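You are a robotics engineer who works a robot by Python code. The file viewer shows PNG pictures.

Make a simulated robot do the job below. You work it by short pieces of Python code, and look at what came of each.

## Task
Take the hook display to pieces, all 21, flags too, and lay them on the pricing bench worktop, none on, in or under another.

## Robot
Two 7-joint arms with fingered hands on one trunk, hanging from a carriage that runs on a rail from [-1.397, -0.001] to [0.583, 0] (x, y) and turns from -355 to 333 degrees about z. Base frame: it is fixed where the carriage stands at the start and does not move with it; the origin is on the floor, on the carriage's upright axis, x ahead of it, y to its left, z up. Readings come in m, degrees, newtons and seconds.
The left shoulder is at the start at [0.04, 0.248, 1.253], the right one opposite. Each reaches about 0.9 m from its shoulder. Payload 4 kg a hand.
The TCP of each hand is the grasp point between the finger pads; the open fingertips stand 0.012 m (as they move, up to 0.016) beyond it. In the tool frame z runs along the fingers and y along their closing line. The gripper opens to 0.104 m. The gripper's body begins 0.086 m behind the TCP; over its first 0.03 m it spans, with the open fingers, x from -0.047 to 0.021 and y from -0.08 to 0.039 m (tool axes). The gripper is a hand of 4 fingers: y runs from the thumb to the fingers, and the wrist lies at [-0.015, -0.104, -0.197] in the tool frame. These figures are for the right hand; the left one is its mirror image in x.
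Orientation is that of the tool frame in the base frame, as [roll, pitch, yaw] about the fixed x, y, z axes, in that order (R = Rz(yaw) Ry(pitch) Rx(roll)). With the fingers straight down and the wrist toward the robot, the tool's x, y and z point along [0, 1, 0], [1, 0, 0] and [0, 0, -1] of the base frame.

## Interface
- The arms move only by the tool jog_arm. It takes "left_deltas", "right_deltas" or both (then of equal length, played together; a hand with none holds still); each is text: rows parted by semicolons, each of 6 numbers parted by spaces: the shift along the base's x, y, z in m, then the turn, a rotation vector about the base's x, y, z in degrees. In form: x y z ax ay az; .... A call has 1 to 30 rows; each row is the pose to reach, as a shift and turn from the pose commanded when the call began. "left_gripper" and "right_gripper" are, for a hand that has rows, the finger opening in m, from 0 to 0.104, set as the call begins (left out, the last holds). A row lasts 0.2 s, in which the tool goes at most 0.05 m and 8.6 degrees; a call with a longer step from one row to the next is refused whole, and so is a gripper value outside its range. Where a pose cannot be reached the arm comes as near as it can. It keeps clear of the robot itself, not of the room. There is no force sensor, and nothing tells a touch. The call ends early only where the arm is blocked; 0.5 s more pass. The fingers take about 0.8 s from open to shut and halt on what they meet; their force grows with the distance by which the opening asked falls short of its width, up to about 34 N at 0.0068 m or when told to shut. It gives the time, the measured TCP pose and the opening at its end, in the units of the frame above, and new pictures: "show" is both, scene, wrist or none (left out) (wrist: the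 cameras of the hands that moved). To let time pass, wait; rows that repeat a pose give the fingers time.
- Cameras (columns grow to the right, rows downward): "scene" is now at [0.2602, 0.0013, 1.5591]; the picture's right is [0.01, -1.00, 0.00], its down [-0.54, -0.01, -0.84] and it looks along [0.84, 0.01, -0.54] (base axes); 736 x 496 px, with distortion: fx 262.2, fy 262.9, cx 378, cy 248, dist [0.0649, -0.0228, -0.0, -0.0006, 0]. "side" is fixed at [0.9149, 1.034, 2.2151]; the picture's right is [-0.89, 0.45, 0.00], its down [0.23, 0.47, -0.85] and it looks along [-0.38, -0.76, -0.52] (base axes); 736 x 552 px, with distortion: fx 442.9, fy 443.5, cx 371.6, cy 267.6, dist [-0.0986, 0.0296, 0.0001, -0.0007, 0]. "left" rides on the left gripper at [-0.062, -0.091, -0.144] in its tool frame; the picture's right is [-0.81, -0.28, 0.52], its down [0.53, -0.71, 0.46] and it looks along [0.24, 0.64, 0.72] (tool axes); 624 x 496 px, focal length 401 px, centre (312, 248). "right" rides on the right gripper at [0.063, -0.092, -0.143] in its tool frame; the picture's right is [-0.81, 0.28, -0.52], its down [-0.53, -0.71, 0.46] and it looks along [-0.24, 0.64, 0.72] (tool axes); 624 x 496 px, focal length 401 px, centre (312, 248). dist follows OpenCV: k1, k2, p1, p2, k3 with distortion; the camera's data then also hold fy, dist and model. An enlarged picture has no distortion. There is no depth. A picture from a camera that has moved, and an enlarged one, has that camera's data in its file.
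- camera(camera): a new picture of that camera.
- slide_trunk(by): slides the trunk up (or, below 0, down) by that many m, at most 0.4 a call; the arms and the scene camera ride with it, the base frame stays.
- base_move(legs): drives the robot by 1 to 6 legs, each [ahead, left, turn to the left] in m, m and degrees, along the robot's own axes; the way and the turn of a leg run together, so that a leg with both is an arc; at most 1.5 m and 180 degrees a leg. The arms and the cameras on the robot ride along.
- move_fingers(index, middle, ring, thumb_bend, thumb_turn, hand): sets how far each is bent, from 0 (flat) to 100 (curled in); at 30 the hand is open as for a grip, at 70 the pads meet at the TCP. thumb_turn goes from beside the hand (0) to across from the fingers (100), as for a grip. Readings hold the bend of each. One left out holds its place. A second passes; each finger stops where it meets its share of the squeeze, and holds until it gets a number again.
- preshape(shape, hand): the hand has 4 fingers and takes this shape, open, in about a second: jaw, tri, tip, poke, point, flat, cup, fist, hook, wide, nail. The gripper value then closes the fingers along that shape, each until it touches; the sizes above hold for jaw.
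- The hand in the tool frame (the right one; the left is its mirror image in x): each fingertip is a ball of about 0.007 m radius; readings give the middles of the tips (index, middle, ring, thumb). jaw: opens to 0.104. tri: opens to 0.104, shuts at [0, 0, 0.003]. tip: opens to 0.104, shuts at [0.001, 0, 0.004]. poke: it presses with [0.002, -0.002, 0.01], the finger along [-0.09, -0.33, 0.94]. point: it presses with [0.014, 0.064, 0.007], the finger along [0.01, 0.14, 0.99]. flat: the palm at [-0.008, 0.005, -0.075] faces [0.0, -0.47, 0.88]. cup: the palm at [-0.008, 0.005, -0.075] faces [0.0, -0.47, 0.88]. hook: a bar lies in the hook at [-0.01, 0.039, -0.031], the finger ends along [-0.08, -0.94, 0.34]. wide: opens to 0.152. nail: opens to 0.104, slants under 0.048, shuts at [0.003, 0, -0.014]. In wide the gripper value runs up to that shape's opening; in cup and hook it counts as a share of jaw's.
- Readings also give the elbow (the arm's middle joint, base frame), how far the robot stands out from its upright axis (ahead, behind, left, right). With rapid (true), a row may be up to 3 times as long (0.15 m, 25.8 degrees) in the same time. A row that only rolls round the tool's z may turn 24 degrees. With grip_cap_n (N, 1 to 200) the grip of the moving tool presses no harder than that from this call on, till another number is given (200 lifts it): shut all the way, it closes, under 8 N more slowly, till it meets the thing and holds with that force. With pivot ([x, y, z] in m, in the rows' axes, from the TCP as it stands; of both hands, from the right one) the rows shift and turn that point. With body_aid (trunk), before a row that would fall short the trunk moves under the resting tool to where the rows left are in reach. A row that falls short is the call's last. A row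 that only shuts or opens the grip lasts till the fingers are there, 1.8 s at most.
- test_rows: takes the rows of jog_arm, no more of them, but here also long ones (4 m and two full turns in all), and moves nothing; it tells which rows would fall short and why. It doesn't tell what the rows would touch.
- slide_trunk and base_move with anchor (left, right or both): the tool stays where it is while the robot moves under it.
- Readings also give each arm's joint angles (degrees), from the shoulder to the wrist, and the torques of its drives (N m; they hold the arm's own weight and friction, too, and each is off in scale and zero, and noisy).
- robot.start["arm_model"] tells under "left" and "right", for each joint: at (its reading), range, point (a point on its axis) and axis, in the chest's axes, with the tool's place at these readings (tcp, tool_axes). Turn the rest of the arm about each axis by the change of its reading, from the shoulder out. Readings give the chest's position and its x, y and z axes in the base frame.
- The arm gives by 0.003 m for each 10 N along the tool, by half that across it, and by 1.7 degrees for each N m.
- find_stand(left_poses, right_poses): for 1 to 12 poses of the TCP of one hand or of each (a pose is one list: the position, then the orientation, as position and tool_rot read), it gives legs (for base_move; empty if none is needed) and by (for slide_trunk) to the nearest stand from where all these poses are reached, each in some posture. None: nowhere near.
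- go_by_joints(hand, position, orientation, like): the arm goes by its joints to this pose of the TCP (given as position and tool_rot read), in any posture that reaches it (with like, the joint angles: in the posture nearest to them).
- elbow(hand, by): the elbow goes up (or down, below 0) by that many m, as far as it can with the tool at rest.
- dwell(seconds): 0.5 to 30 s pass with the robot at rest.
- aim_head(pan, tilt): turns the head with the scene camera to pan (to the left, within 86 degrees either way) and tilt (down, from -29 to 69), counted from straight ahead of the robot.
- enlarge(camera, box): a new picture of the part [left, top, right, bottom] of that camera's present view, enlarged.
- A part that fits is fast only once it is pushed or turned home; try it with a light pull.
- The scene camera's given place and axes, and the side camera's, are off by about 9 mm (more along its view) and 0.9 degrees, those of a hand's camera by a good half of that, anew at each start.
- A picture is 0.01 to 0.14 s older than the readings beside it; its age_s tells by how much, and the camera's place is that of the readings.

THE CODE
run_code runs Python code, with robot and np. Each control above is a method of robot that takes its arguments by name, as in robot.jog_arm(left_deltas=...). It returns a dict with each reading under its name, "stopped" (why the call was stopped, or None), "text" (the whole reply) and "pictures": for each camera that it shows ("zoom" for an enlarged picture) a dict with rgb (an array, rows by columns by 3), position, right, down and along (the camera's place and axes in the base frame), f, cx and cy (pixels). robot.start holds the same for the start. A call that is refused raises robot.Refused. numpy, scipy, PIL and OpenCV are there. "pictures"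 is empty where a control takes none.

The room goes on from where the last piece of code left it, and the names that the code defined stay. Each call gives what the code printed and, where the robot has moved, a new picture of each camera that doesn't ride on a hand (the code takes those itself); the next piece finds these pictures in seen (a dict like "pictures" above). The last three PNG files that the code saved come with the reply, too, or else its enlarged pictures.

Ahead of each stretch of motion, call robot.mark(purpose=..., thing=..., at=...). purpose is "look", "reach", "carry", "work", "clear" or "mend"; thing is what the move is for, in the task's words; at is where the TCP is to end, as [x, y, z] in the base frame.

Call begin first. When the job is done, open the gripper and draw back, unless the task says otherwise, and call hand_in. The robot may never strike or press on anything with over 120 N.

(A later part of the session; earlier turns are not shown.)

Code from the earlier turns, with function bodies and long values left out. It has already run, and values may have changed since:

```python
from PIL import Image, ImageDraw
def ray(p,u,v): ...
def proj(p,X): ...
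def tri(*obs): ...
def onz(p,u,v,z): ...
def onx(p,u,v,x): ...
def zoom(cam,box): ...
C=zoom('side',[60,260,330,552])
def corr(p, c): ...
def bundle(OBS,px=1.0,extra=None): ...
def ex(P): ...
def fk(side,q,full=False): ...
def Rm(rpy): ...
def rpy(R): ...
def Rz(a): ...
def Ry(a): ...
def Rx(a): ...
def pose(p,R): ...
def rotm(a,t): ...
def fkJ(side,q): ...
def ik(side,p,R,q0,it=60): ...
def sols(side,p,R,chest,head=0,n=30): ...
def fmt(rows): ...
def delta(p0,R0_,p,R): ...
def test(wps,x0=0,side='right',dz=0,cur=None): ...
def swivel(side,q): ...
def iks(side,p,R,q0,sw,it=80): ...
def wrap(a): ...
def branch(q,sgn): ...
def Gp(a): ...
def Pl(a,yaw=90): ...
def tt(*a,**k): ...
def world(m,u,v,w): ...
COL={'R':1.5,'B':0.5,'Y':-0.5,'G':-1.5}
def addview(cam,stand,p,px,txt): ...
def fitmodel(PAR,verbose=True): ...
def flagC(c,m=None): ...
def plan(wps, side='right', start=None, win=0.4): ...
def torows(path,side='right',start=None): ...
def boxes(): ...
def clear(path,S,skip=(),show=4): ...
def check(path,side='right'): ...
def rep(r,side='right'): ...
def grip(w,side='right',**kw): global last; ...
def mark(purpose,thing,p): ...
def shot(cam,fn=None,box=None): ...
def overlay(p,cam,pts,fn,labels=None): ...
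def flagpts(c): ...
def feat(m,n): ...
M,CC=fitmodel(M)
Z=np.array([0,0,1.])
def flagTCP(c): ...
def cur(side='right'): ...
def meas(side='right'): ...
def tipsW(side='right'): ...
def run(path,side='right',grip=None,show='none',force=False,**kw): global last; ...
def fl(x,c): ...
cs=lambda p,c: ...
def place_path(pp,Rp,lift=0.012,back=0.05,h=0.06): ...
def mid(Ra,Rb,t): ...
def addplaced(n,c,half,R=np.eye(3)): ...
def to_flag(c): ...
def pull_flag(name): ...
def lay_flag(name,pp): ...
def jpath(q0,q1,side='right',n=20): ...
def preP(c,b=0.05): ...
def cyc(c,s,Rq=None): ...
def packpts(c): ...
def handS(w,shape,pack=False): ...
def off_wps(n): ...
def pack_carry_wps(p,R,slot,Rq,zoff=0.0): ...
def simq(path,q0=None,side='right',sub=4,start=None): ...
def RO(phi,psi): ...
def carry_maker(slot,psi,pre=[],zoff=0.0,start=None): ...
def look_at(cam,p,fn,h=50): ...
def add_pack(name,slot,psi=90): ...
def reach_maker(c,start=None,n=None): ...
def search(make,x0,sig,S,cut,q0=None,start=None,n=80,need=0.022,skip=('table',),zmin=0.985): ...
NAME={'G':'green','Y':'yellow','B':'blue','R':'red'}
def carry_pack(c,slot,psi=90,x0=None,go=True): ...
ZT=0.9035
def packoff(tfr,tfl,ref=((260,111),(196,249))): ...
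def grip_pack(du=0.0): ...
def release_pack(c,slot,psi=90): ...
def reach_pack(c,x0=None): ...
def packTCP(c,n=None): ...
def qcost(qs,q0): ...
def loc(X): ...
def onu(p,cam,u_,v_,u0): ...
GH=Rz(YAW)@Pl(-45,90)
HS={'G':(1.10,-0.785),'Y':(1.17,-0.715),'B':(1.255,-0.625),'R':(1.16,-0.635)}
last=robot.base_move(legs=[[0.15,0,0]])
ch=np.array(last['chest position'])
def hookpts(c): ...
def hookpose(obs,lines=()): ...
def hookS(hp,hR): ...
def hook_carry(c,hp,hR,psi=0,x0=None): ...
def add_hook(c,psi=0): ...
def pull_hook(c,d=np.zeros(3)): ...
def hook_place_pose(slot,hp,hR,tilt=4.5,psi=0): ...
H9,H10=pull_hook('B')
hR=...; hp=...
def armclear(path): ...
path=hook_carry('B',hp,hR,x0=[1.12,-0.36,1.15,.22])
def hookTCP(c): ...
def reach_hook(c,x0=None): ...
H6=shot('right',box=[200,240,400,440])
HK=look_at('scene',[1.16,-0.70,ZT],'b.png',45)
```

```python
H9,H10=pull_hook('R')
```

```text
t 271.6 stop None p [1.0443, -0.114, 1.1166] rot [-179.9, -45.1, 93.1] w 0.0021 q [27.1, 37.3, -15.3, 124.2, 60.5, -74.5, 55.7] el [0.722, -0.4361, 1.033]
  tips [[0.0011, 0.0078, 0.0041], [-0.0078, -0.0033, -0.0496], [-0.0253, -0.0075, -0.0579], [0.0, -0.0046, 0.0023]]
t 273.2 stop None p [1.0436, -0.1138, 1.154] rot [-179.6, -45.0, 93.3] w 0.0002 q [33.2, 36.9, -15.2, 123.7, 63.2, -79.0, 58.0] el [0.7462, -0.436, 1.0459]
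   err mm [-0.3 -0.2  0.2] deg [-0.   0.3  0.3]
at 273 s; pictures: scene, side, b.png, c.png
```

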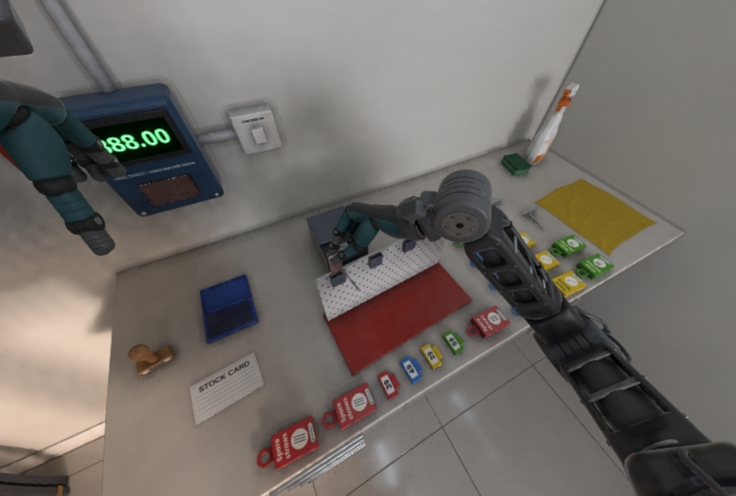

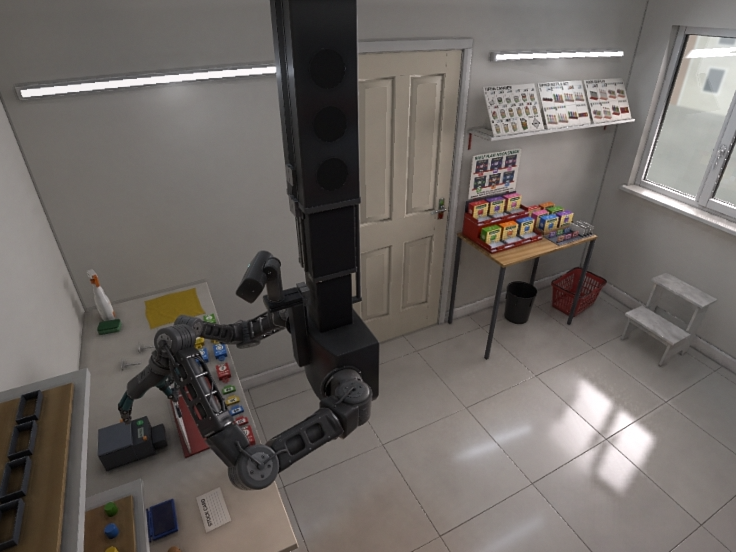

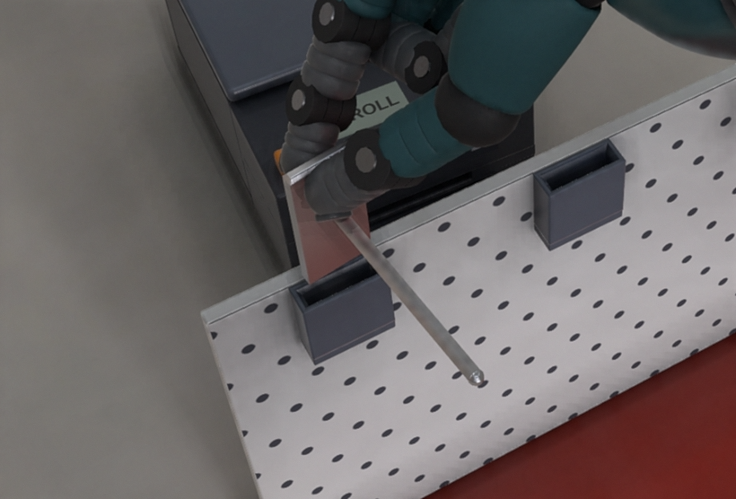

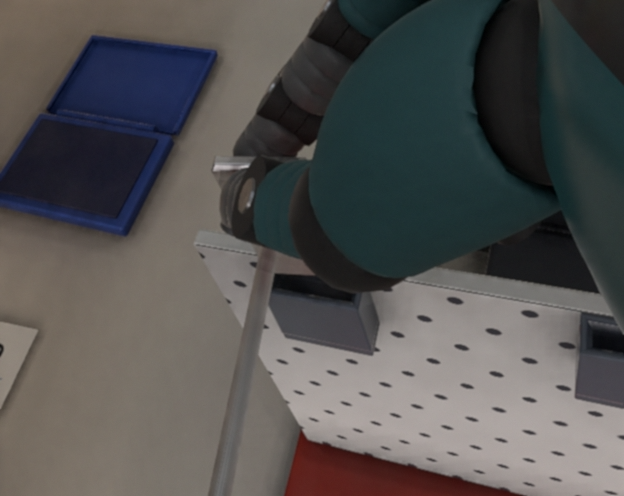

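```python
hp,hR=hookpose([(H9,'scene','TL',(290,181)),(H9,'scene','BL',(310,285)),(H9,'scene','root',(336,216)),(H9,'scene','tip',(477,378)),(H10,'right','TL',(212,168))],[(H10,'right',(266,260)),(H10,'right',(219,492))])
q=cs(HK,'scene'); print('yellow hook tip',onz(q,451,288,ZT+.002),'plate',onz(q,352,203,ZT+.022),onz(q,428,172,ZT+.022),'yellow pack corner',onz(q,545,359,ZT+.02))
HS['R']=(1.148,-0.650)
path=hook_carry('R',hp,hR,x0=[1.07,-0.38,1.17,.25]); print(path[-1][0],rpy(path[-1][1]),armclear(path))
print(clear(path[-1:],hookS(hp,hR),show=7))
```

```text
shift mm [-0.  -0.5 -2. ] turn [ 0.5 -1.   6.4] res [ 0.3  0.5  0.3  1.4 -0.8 -2.5  0.3  0.8 -0.3 -0.3 -0.6  0.2]
yellow hook tip [ 1.1124 -0.7179  0.9055] plate [ 1.1819 -0.6947  0.9255] [ 1.1823 -0.7568  0.9255] yellow pack corner [ 1.0379 -0.705   0.9235]
via [ 1.132 -0.356  1.148  0.279] cost 35.5 rows 21 clear ('board', (0.0182, 7, 24)) q end [ 20.  58. -21.  79.  12. -45.  16.] max q2 64.0
[('table', (-0.0084, 20, 18)), ('rod_B', (0.0112, 20, 5)), ('board', (0.0149, 0, 19)), ('sockR', (0.0149, 0, 19)), ('G1', (0.0174, 20, 2)), ('sockG', (0.0229, 8, 24)), ('rod_Y', (0.0248, 19, 19))] ok
[ 1.1477 -0.6458  0.9146] [166.6532  36.5341  80.0489] (0.0823, 'board', 15)
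[('table', (-0.0084, 0, 18)), ('rod_B', (0.0112, 0, 5)), ('G1', (0.0174, 0, 2)), ('rod_Y', (0.0248, 0, 19)), ('Y3', (0.0288, 0, 24)), ('B3', (0.0307, 0, 13)), ('plate_Y', (0.0333, 0, 19))]
at 273 s; pictures: scene, side
```

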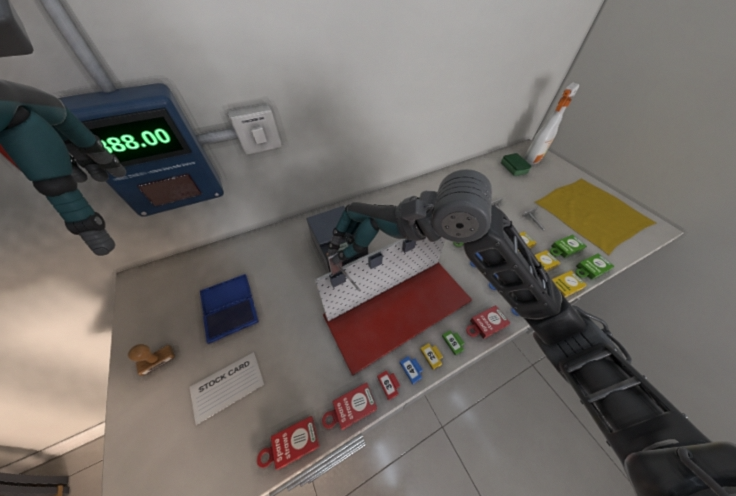

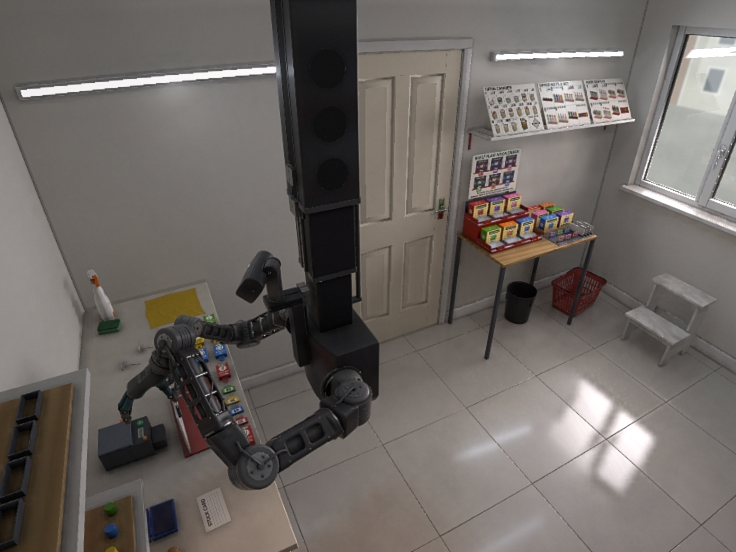

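```python
HS['R']=(1.145,-0.644)
path=hook_carry('R',hp,hR,x0=[1.13,-0.356,1.15,.28]); cl=clear(path[-1:],hookS(hp,hR),show=4); print(cl,armclear(path)); assert cl[1][1][0]>0.01
mark('carry','red hook',path[-1][0]); run(path)
assert last['right_gripper_width']<0.008
p,R=cur(); fin=np.array([0.99,-0.66,1.22])
mark('clear','red hook',fin); grip(0.015); add_hook('R')
shot('right','c.png',box=[200,240,456,496])
```

```text
via [ 1.12  -0.395  1.141  0.361] cost 34.5 rows 20 clear ('board', (0.0189, 7, 23)) q end [ 19.  58. -20.  81.  12. -46.  16.] max q2 64.0
[('table', (-0.0084, 19, 18)), ('G1', (0.0144, 19, 2)), ('board', (0.0151, 0, 19)), ('sockR', (0.0152, 0, 19)), ('rod_B', (0.0158, 19, 5)), ('sockB', (0.022, 3, 18)), ('Y3', (0.0258, 17, 24))] ok
[('table', (-0.0084, 0, 18)), ('G1', (0.0144, 0, 2)), ('rod_B', (0.0158, 0, 5)), ('Y3', (0.0258, 0, 24))] (0.0798, 'board', 15)
t 277.6 stop None p [1.1442, -0.6393, 0.9159] rot [166.9, 36.5, 79.8] w 0.0002 q [19.3, 57.6, -19.9, 80.9, 11.7, -46.8, 16.0] el [0.6626, -0.5177, 1.0923]
   err mm [-0.5  0.5  1.3] deg [ 0.1  0.2 -0.4]
t 278.9 stop None p [1.1443, -0.6393, 0.916] rot [167.0, 36.4, 79.9] w 0.0151 q [19.3, 57.6, -19.9, 80.9, 11.8, -46.8, 16.0] el [0.6638, -0.5152, 1.0877]
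  tips [[-0.0001, 0.0147, 0.0036], [-0.0089, -0.0043, -0.051], [-0.0249, -0.006, -0.0555], [-0.0008, -0.0152, 0.0033]]
at 279 s; pictures: scene, side, c.png
```

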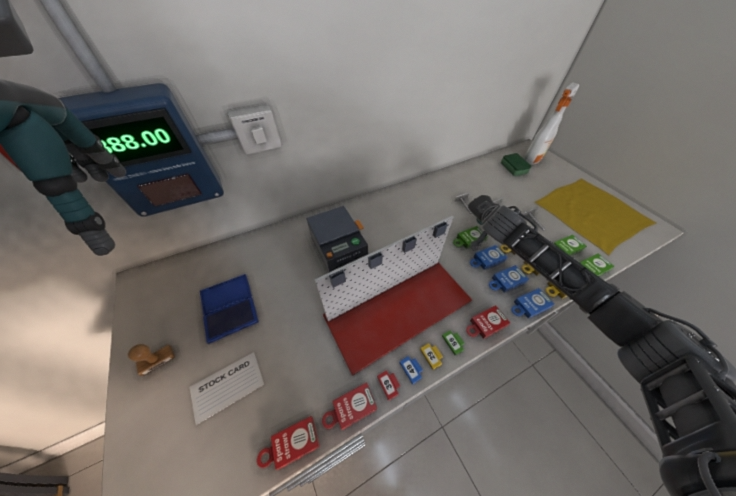

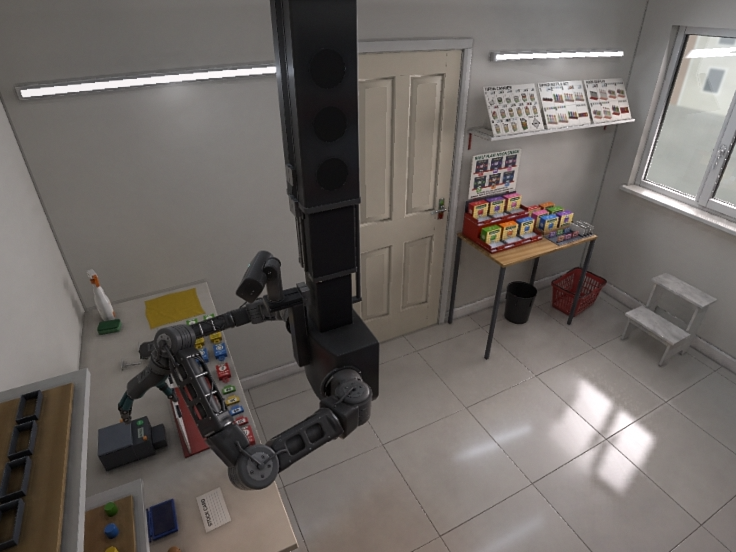

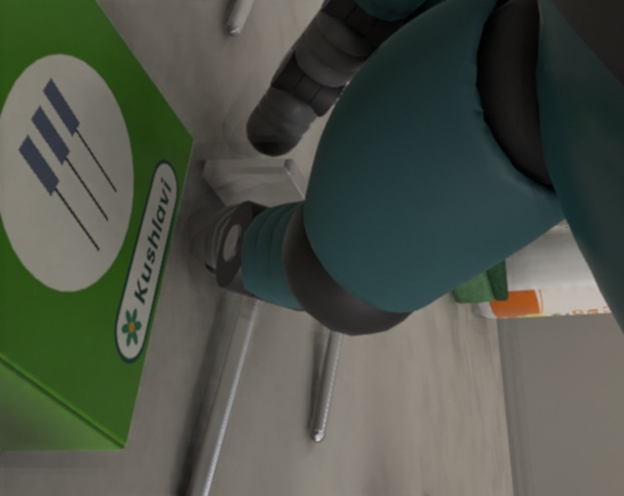

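```python
p,R=cur(); Rf=Pl(0,90); fin=np.array([0.98,-0.68,1.26])
path=plan([(p+Z*0.06,R,.13)]); run(path,grip=0.024)
path=plan([(np.array([1.08,-0.67,1.13]),mid(R,Rf,.5),.22),(fin,Rf,.22)]); print(clear(path,handS(.104,'tip')),armclear(path),simq(path)[-1].round(0))
mark('clear','red hook',fin); run(path,grip=0.104)
F1=shot('scene','a.png',box=[440,170,640,350]); F2=shot('scene','b.png',box=[240,200,520,490]); F3=shot('right','c.png')
```

```text
t 280.5 stop None p [1.1443, -0.6382, 0.9744] rot [167.0, 36.4, 79.9] w 0.0224 q [21.4, 61.7, -18.1, 85.8, 17.9, -52.3, 12.4] el [0.6624, -0.5291, 1.1121]
   err mm [-0.4  1.6 -0.2] deg [ 0.2  0.3 -0.4]
[('rod_R', (0.048, 0, 0)), ('Y3', (0.0539, 0, 0)), ('G1', (0.0591, 0, 0)), ('table', (0.0611, 0, 0))] (0.0926, 'board', 0) [ 14.  90.  21.  75.  90. -88. -15.]
t 283.0 stop None p [0.9799, -0.6801, 1.2598] rot [-179.9, -0.1, 90.0] w 0.0921 q [12.6, 90.8, 21.0, 74.3, 91.7, -87.0, -15.5] el [0.6013, -0.5707, 1.2731]
   err mm [-0.1 -0.1 -0.2] deg [0.1 0.1 0. ]
at 284 s; pictures: scene, side, a.png, b.png, c.png
```

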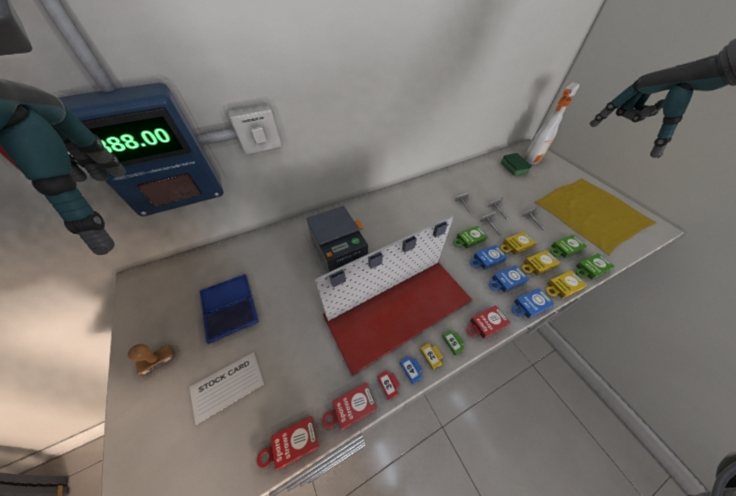

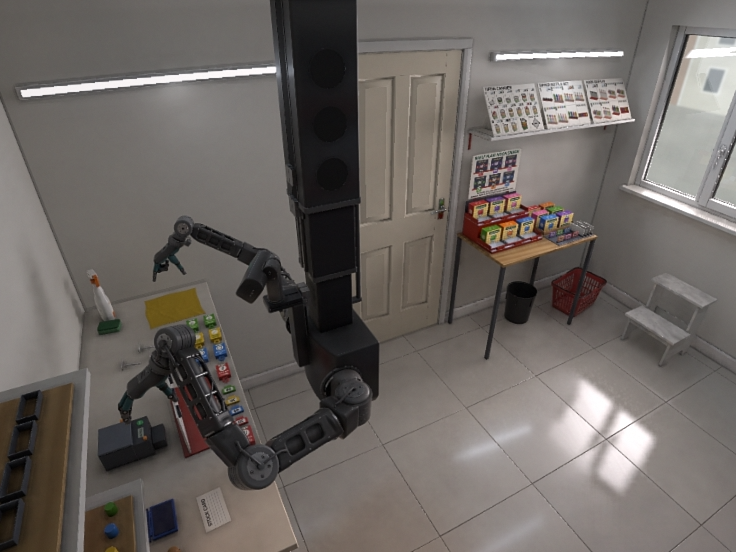

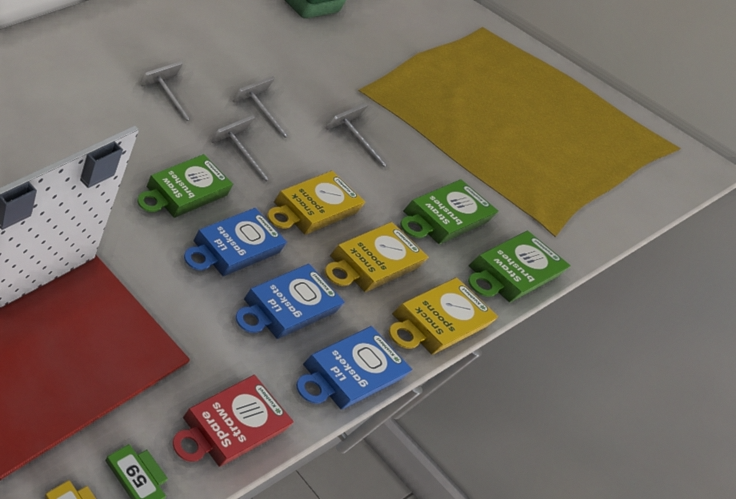

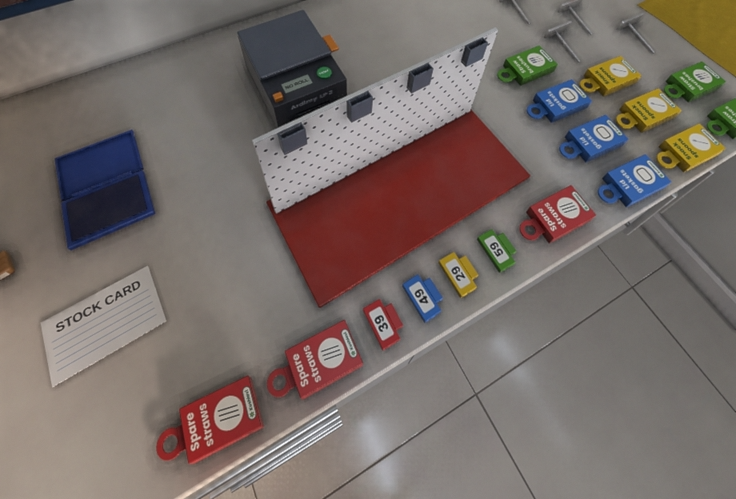

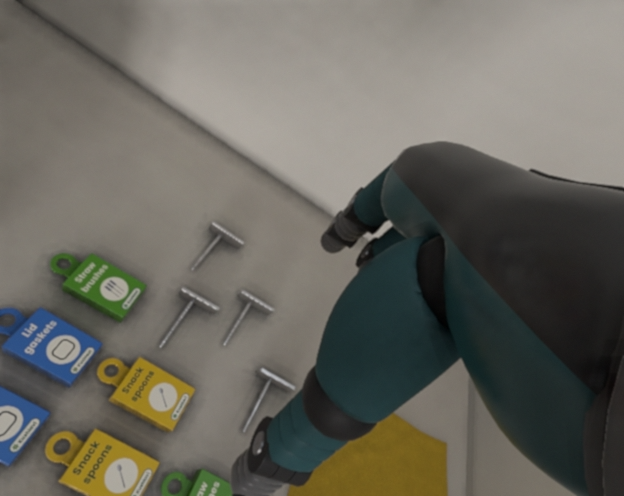

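```python
F4=shot('right','a.png',box=[0,290,230,496])
F5=shot('side','b.png',box=[60,260,330,552])
q=cs(F3,'right'); print('blue-yellow gap about',np.linalg.norm(onz(q,86,364,ZT+.019)[:2]-onz(q,98,365,ZT+.011)[:2]))
Image.fromarray(np.hstack([C['rgb'],F5['rgb']])).save('c.png')
```

```text
blue-yellow gap about 0.012126680332527553
at 286 s; pictures: a.png, b.png, c.png
```

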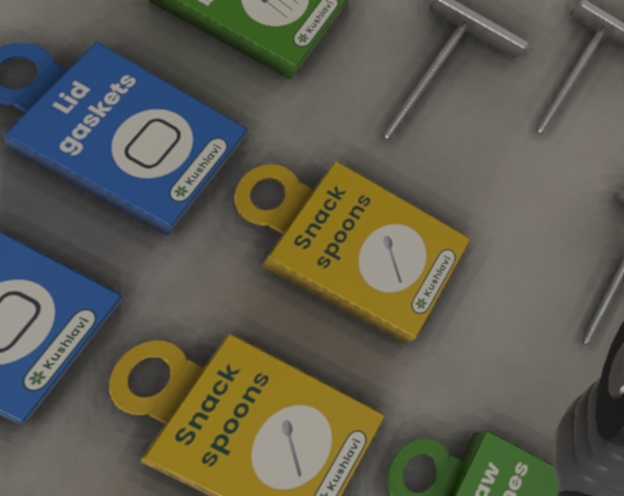

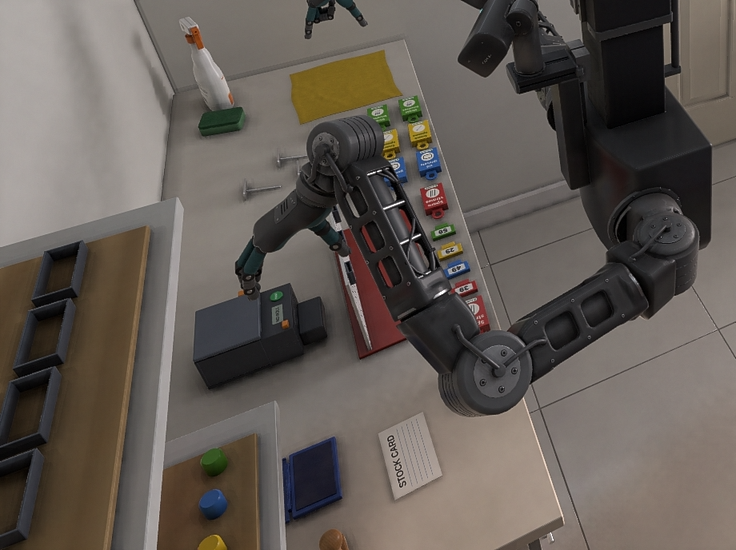

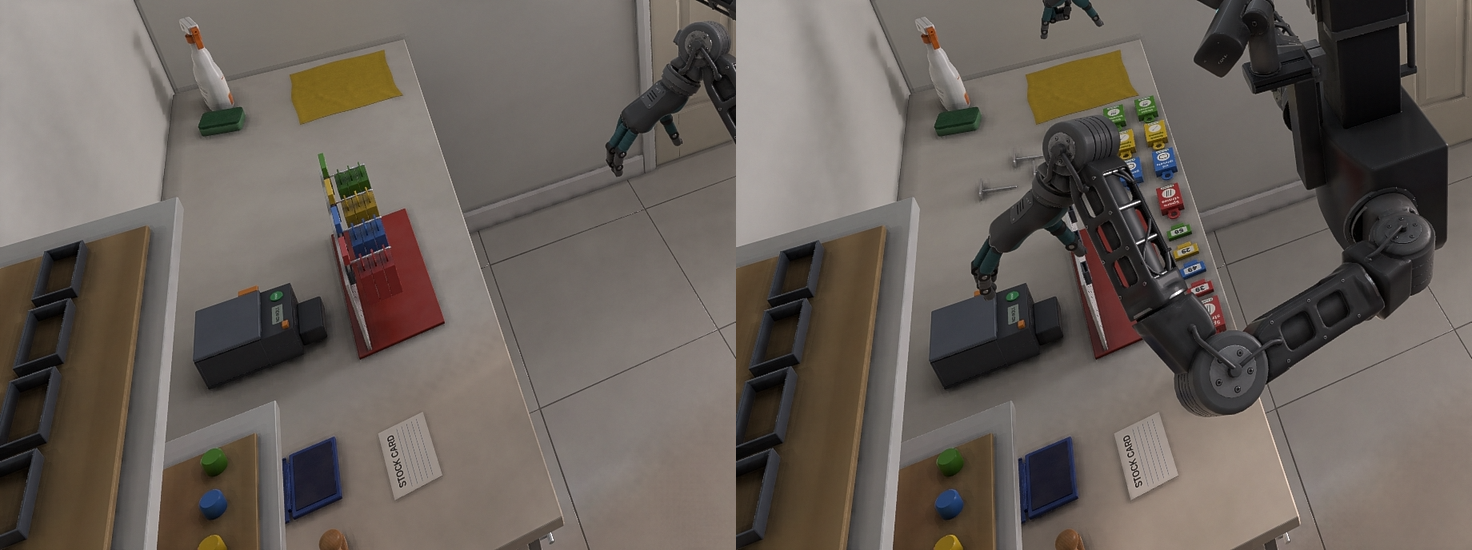

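Request:
hand_in()

```text
Handed in.
```

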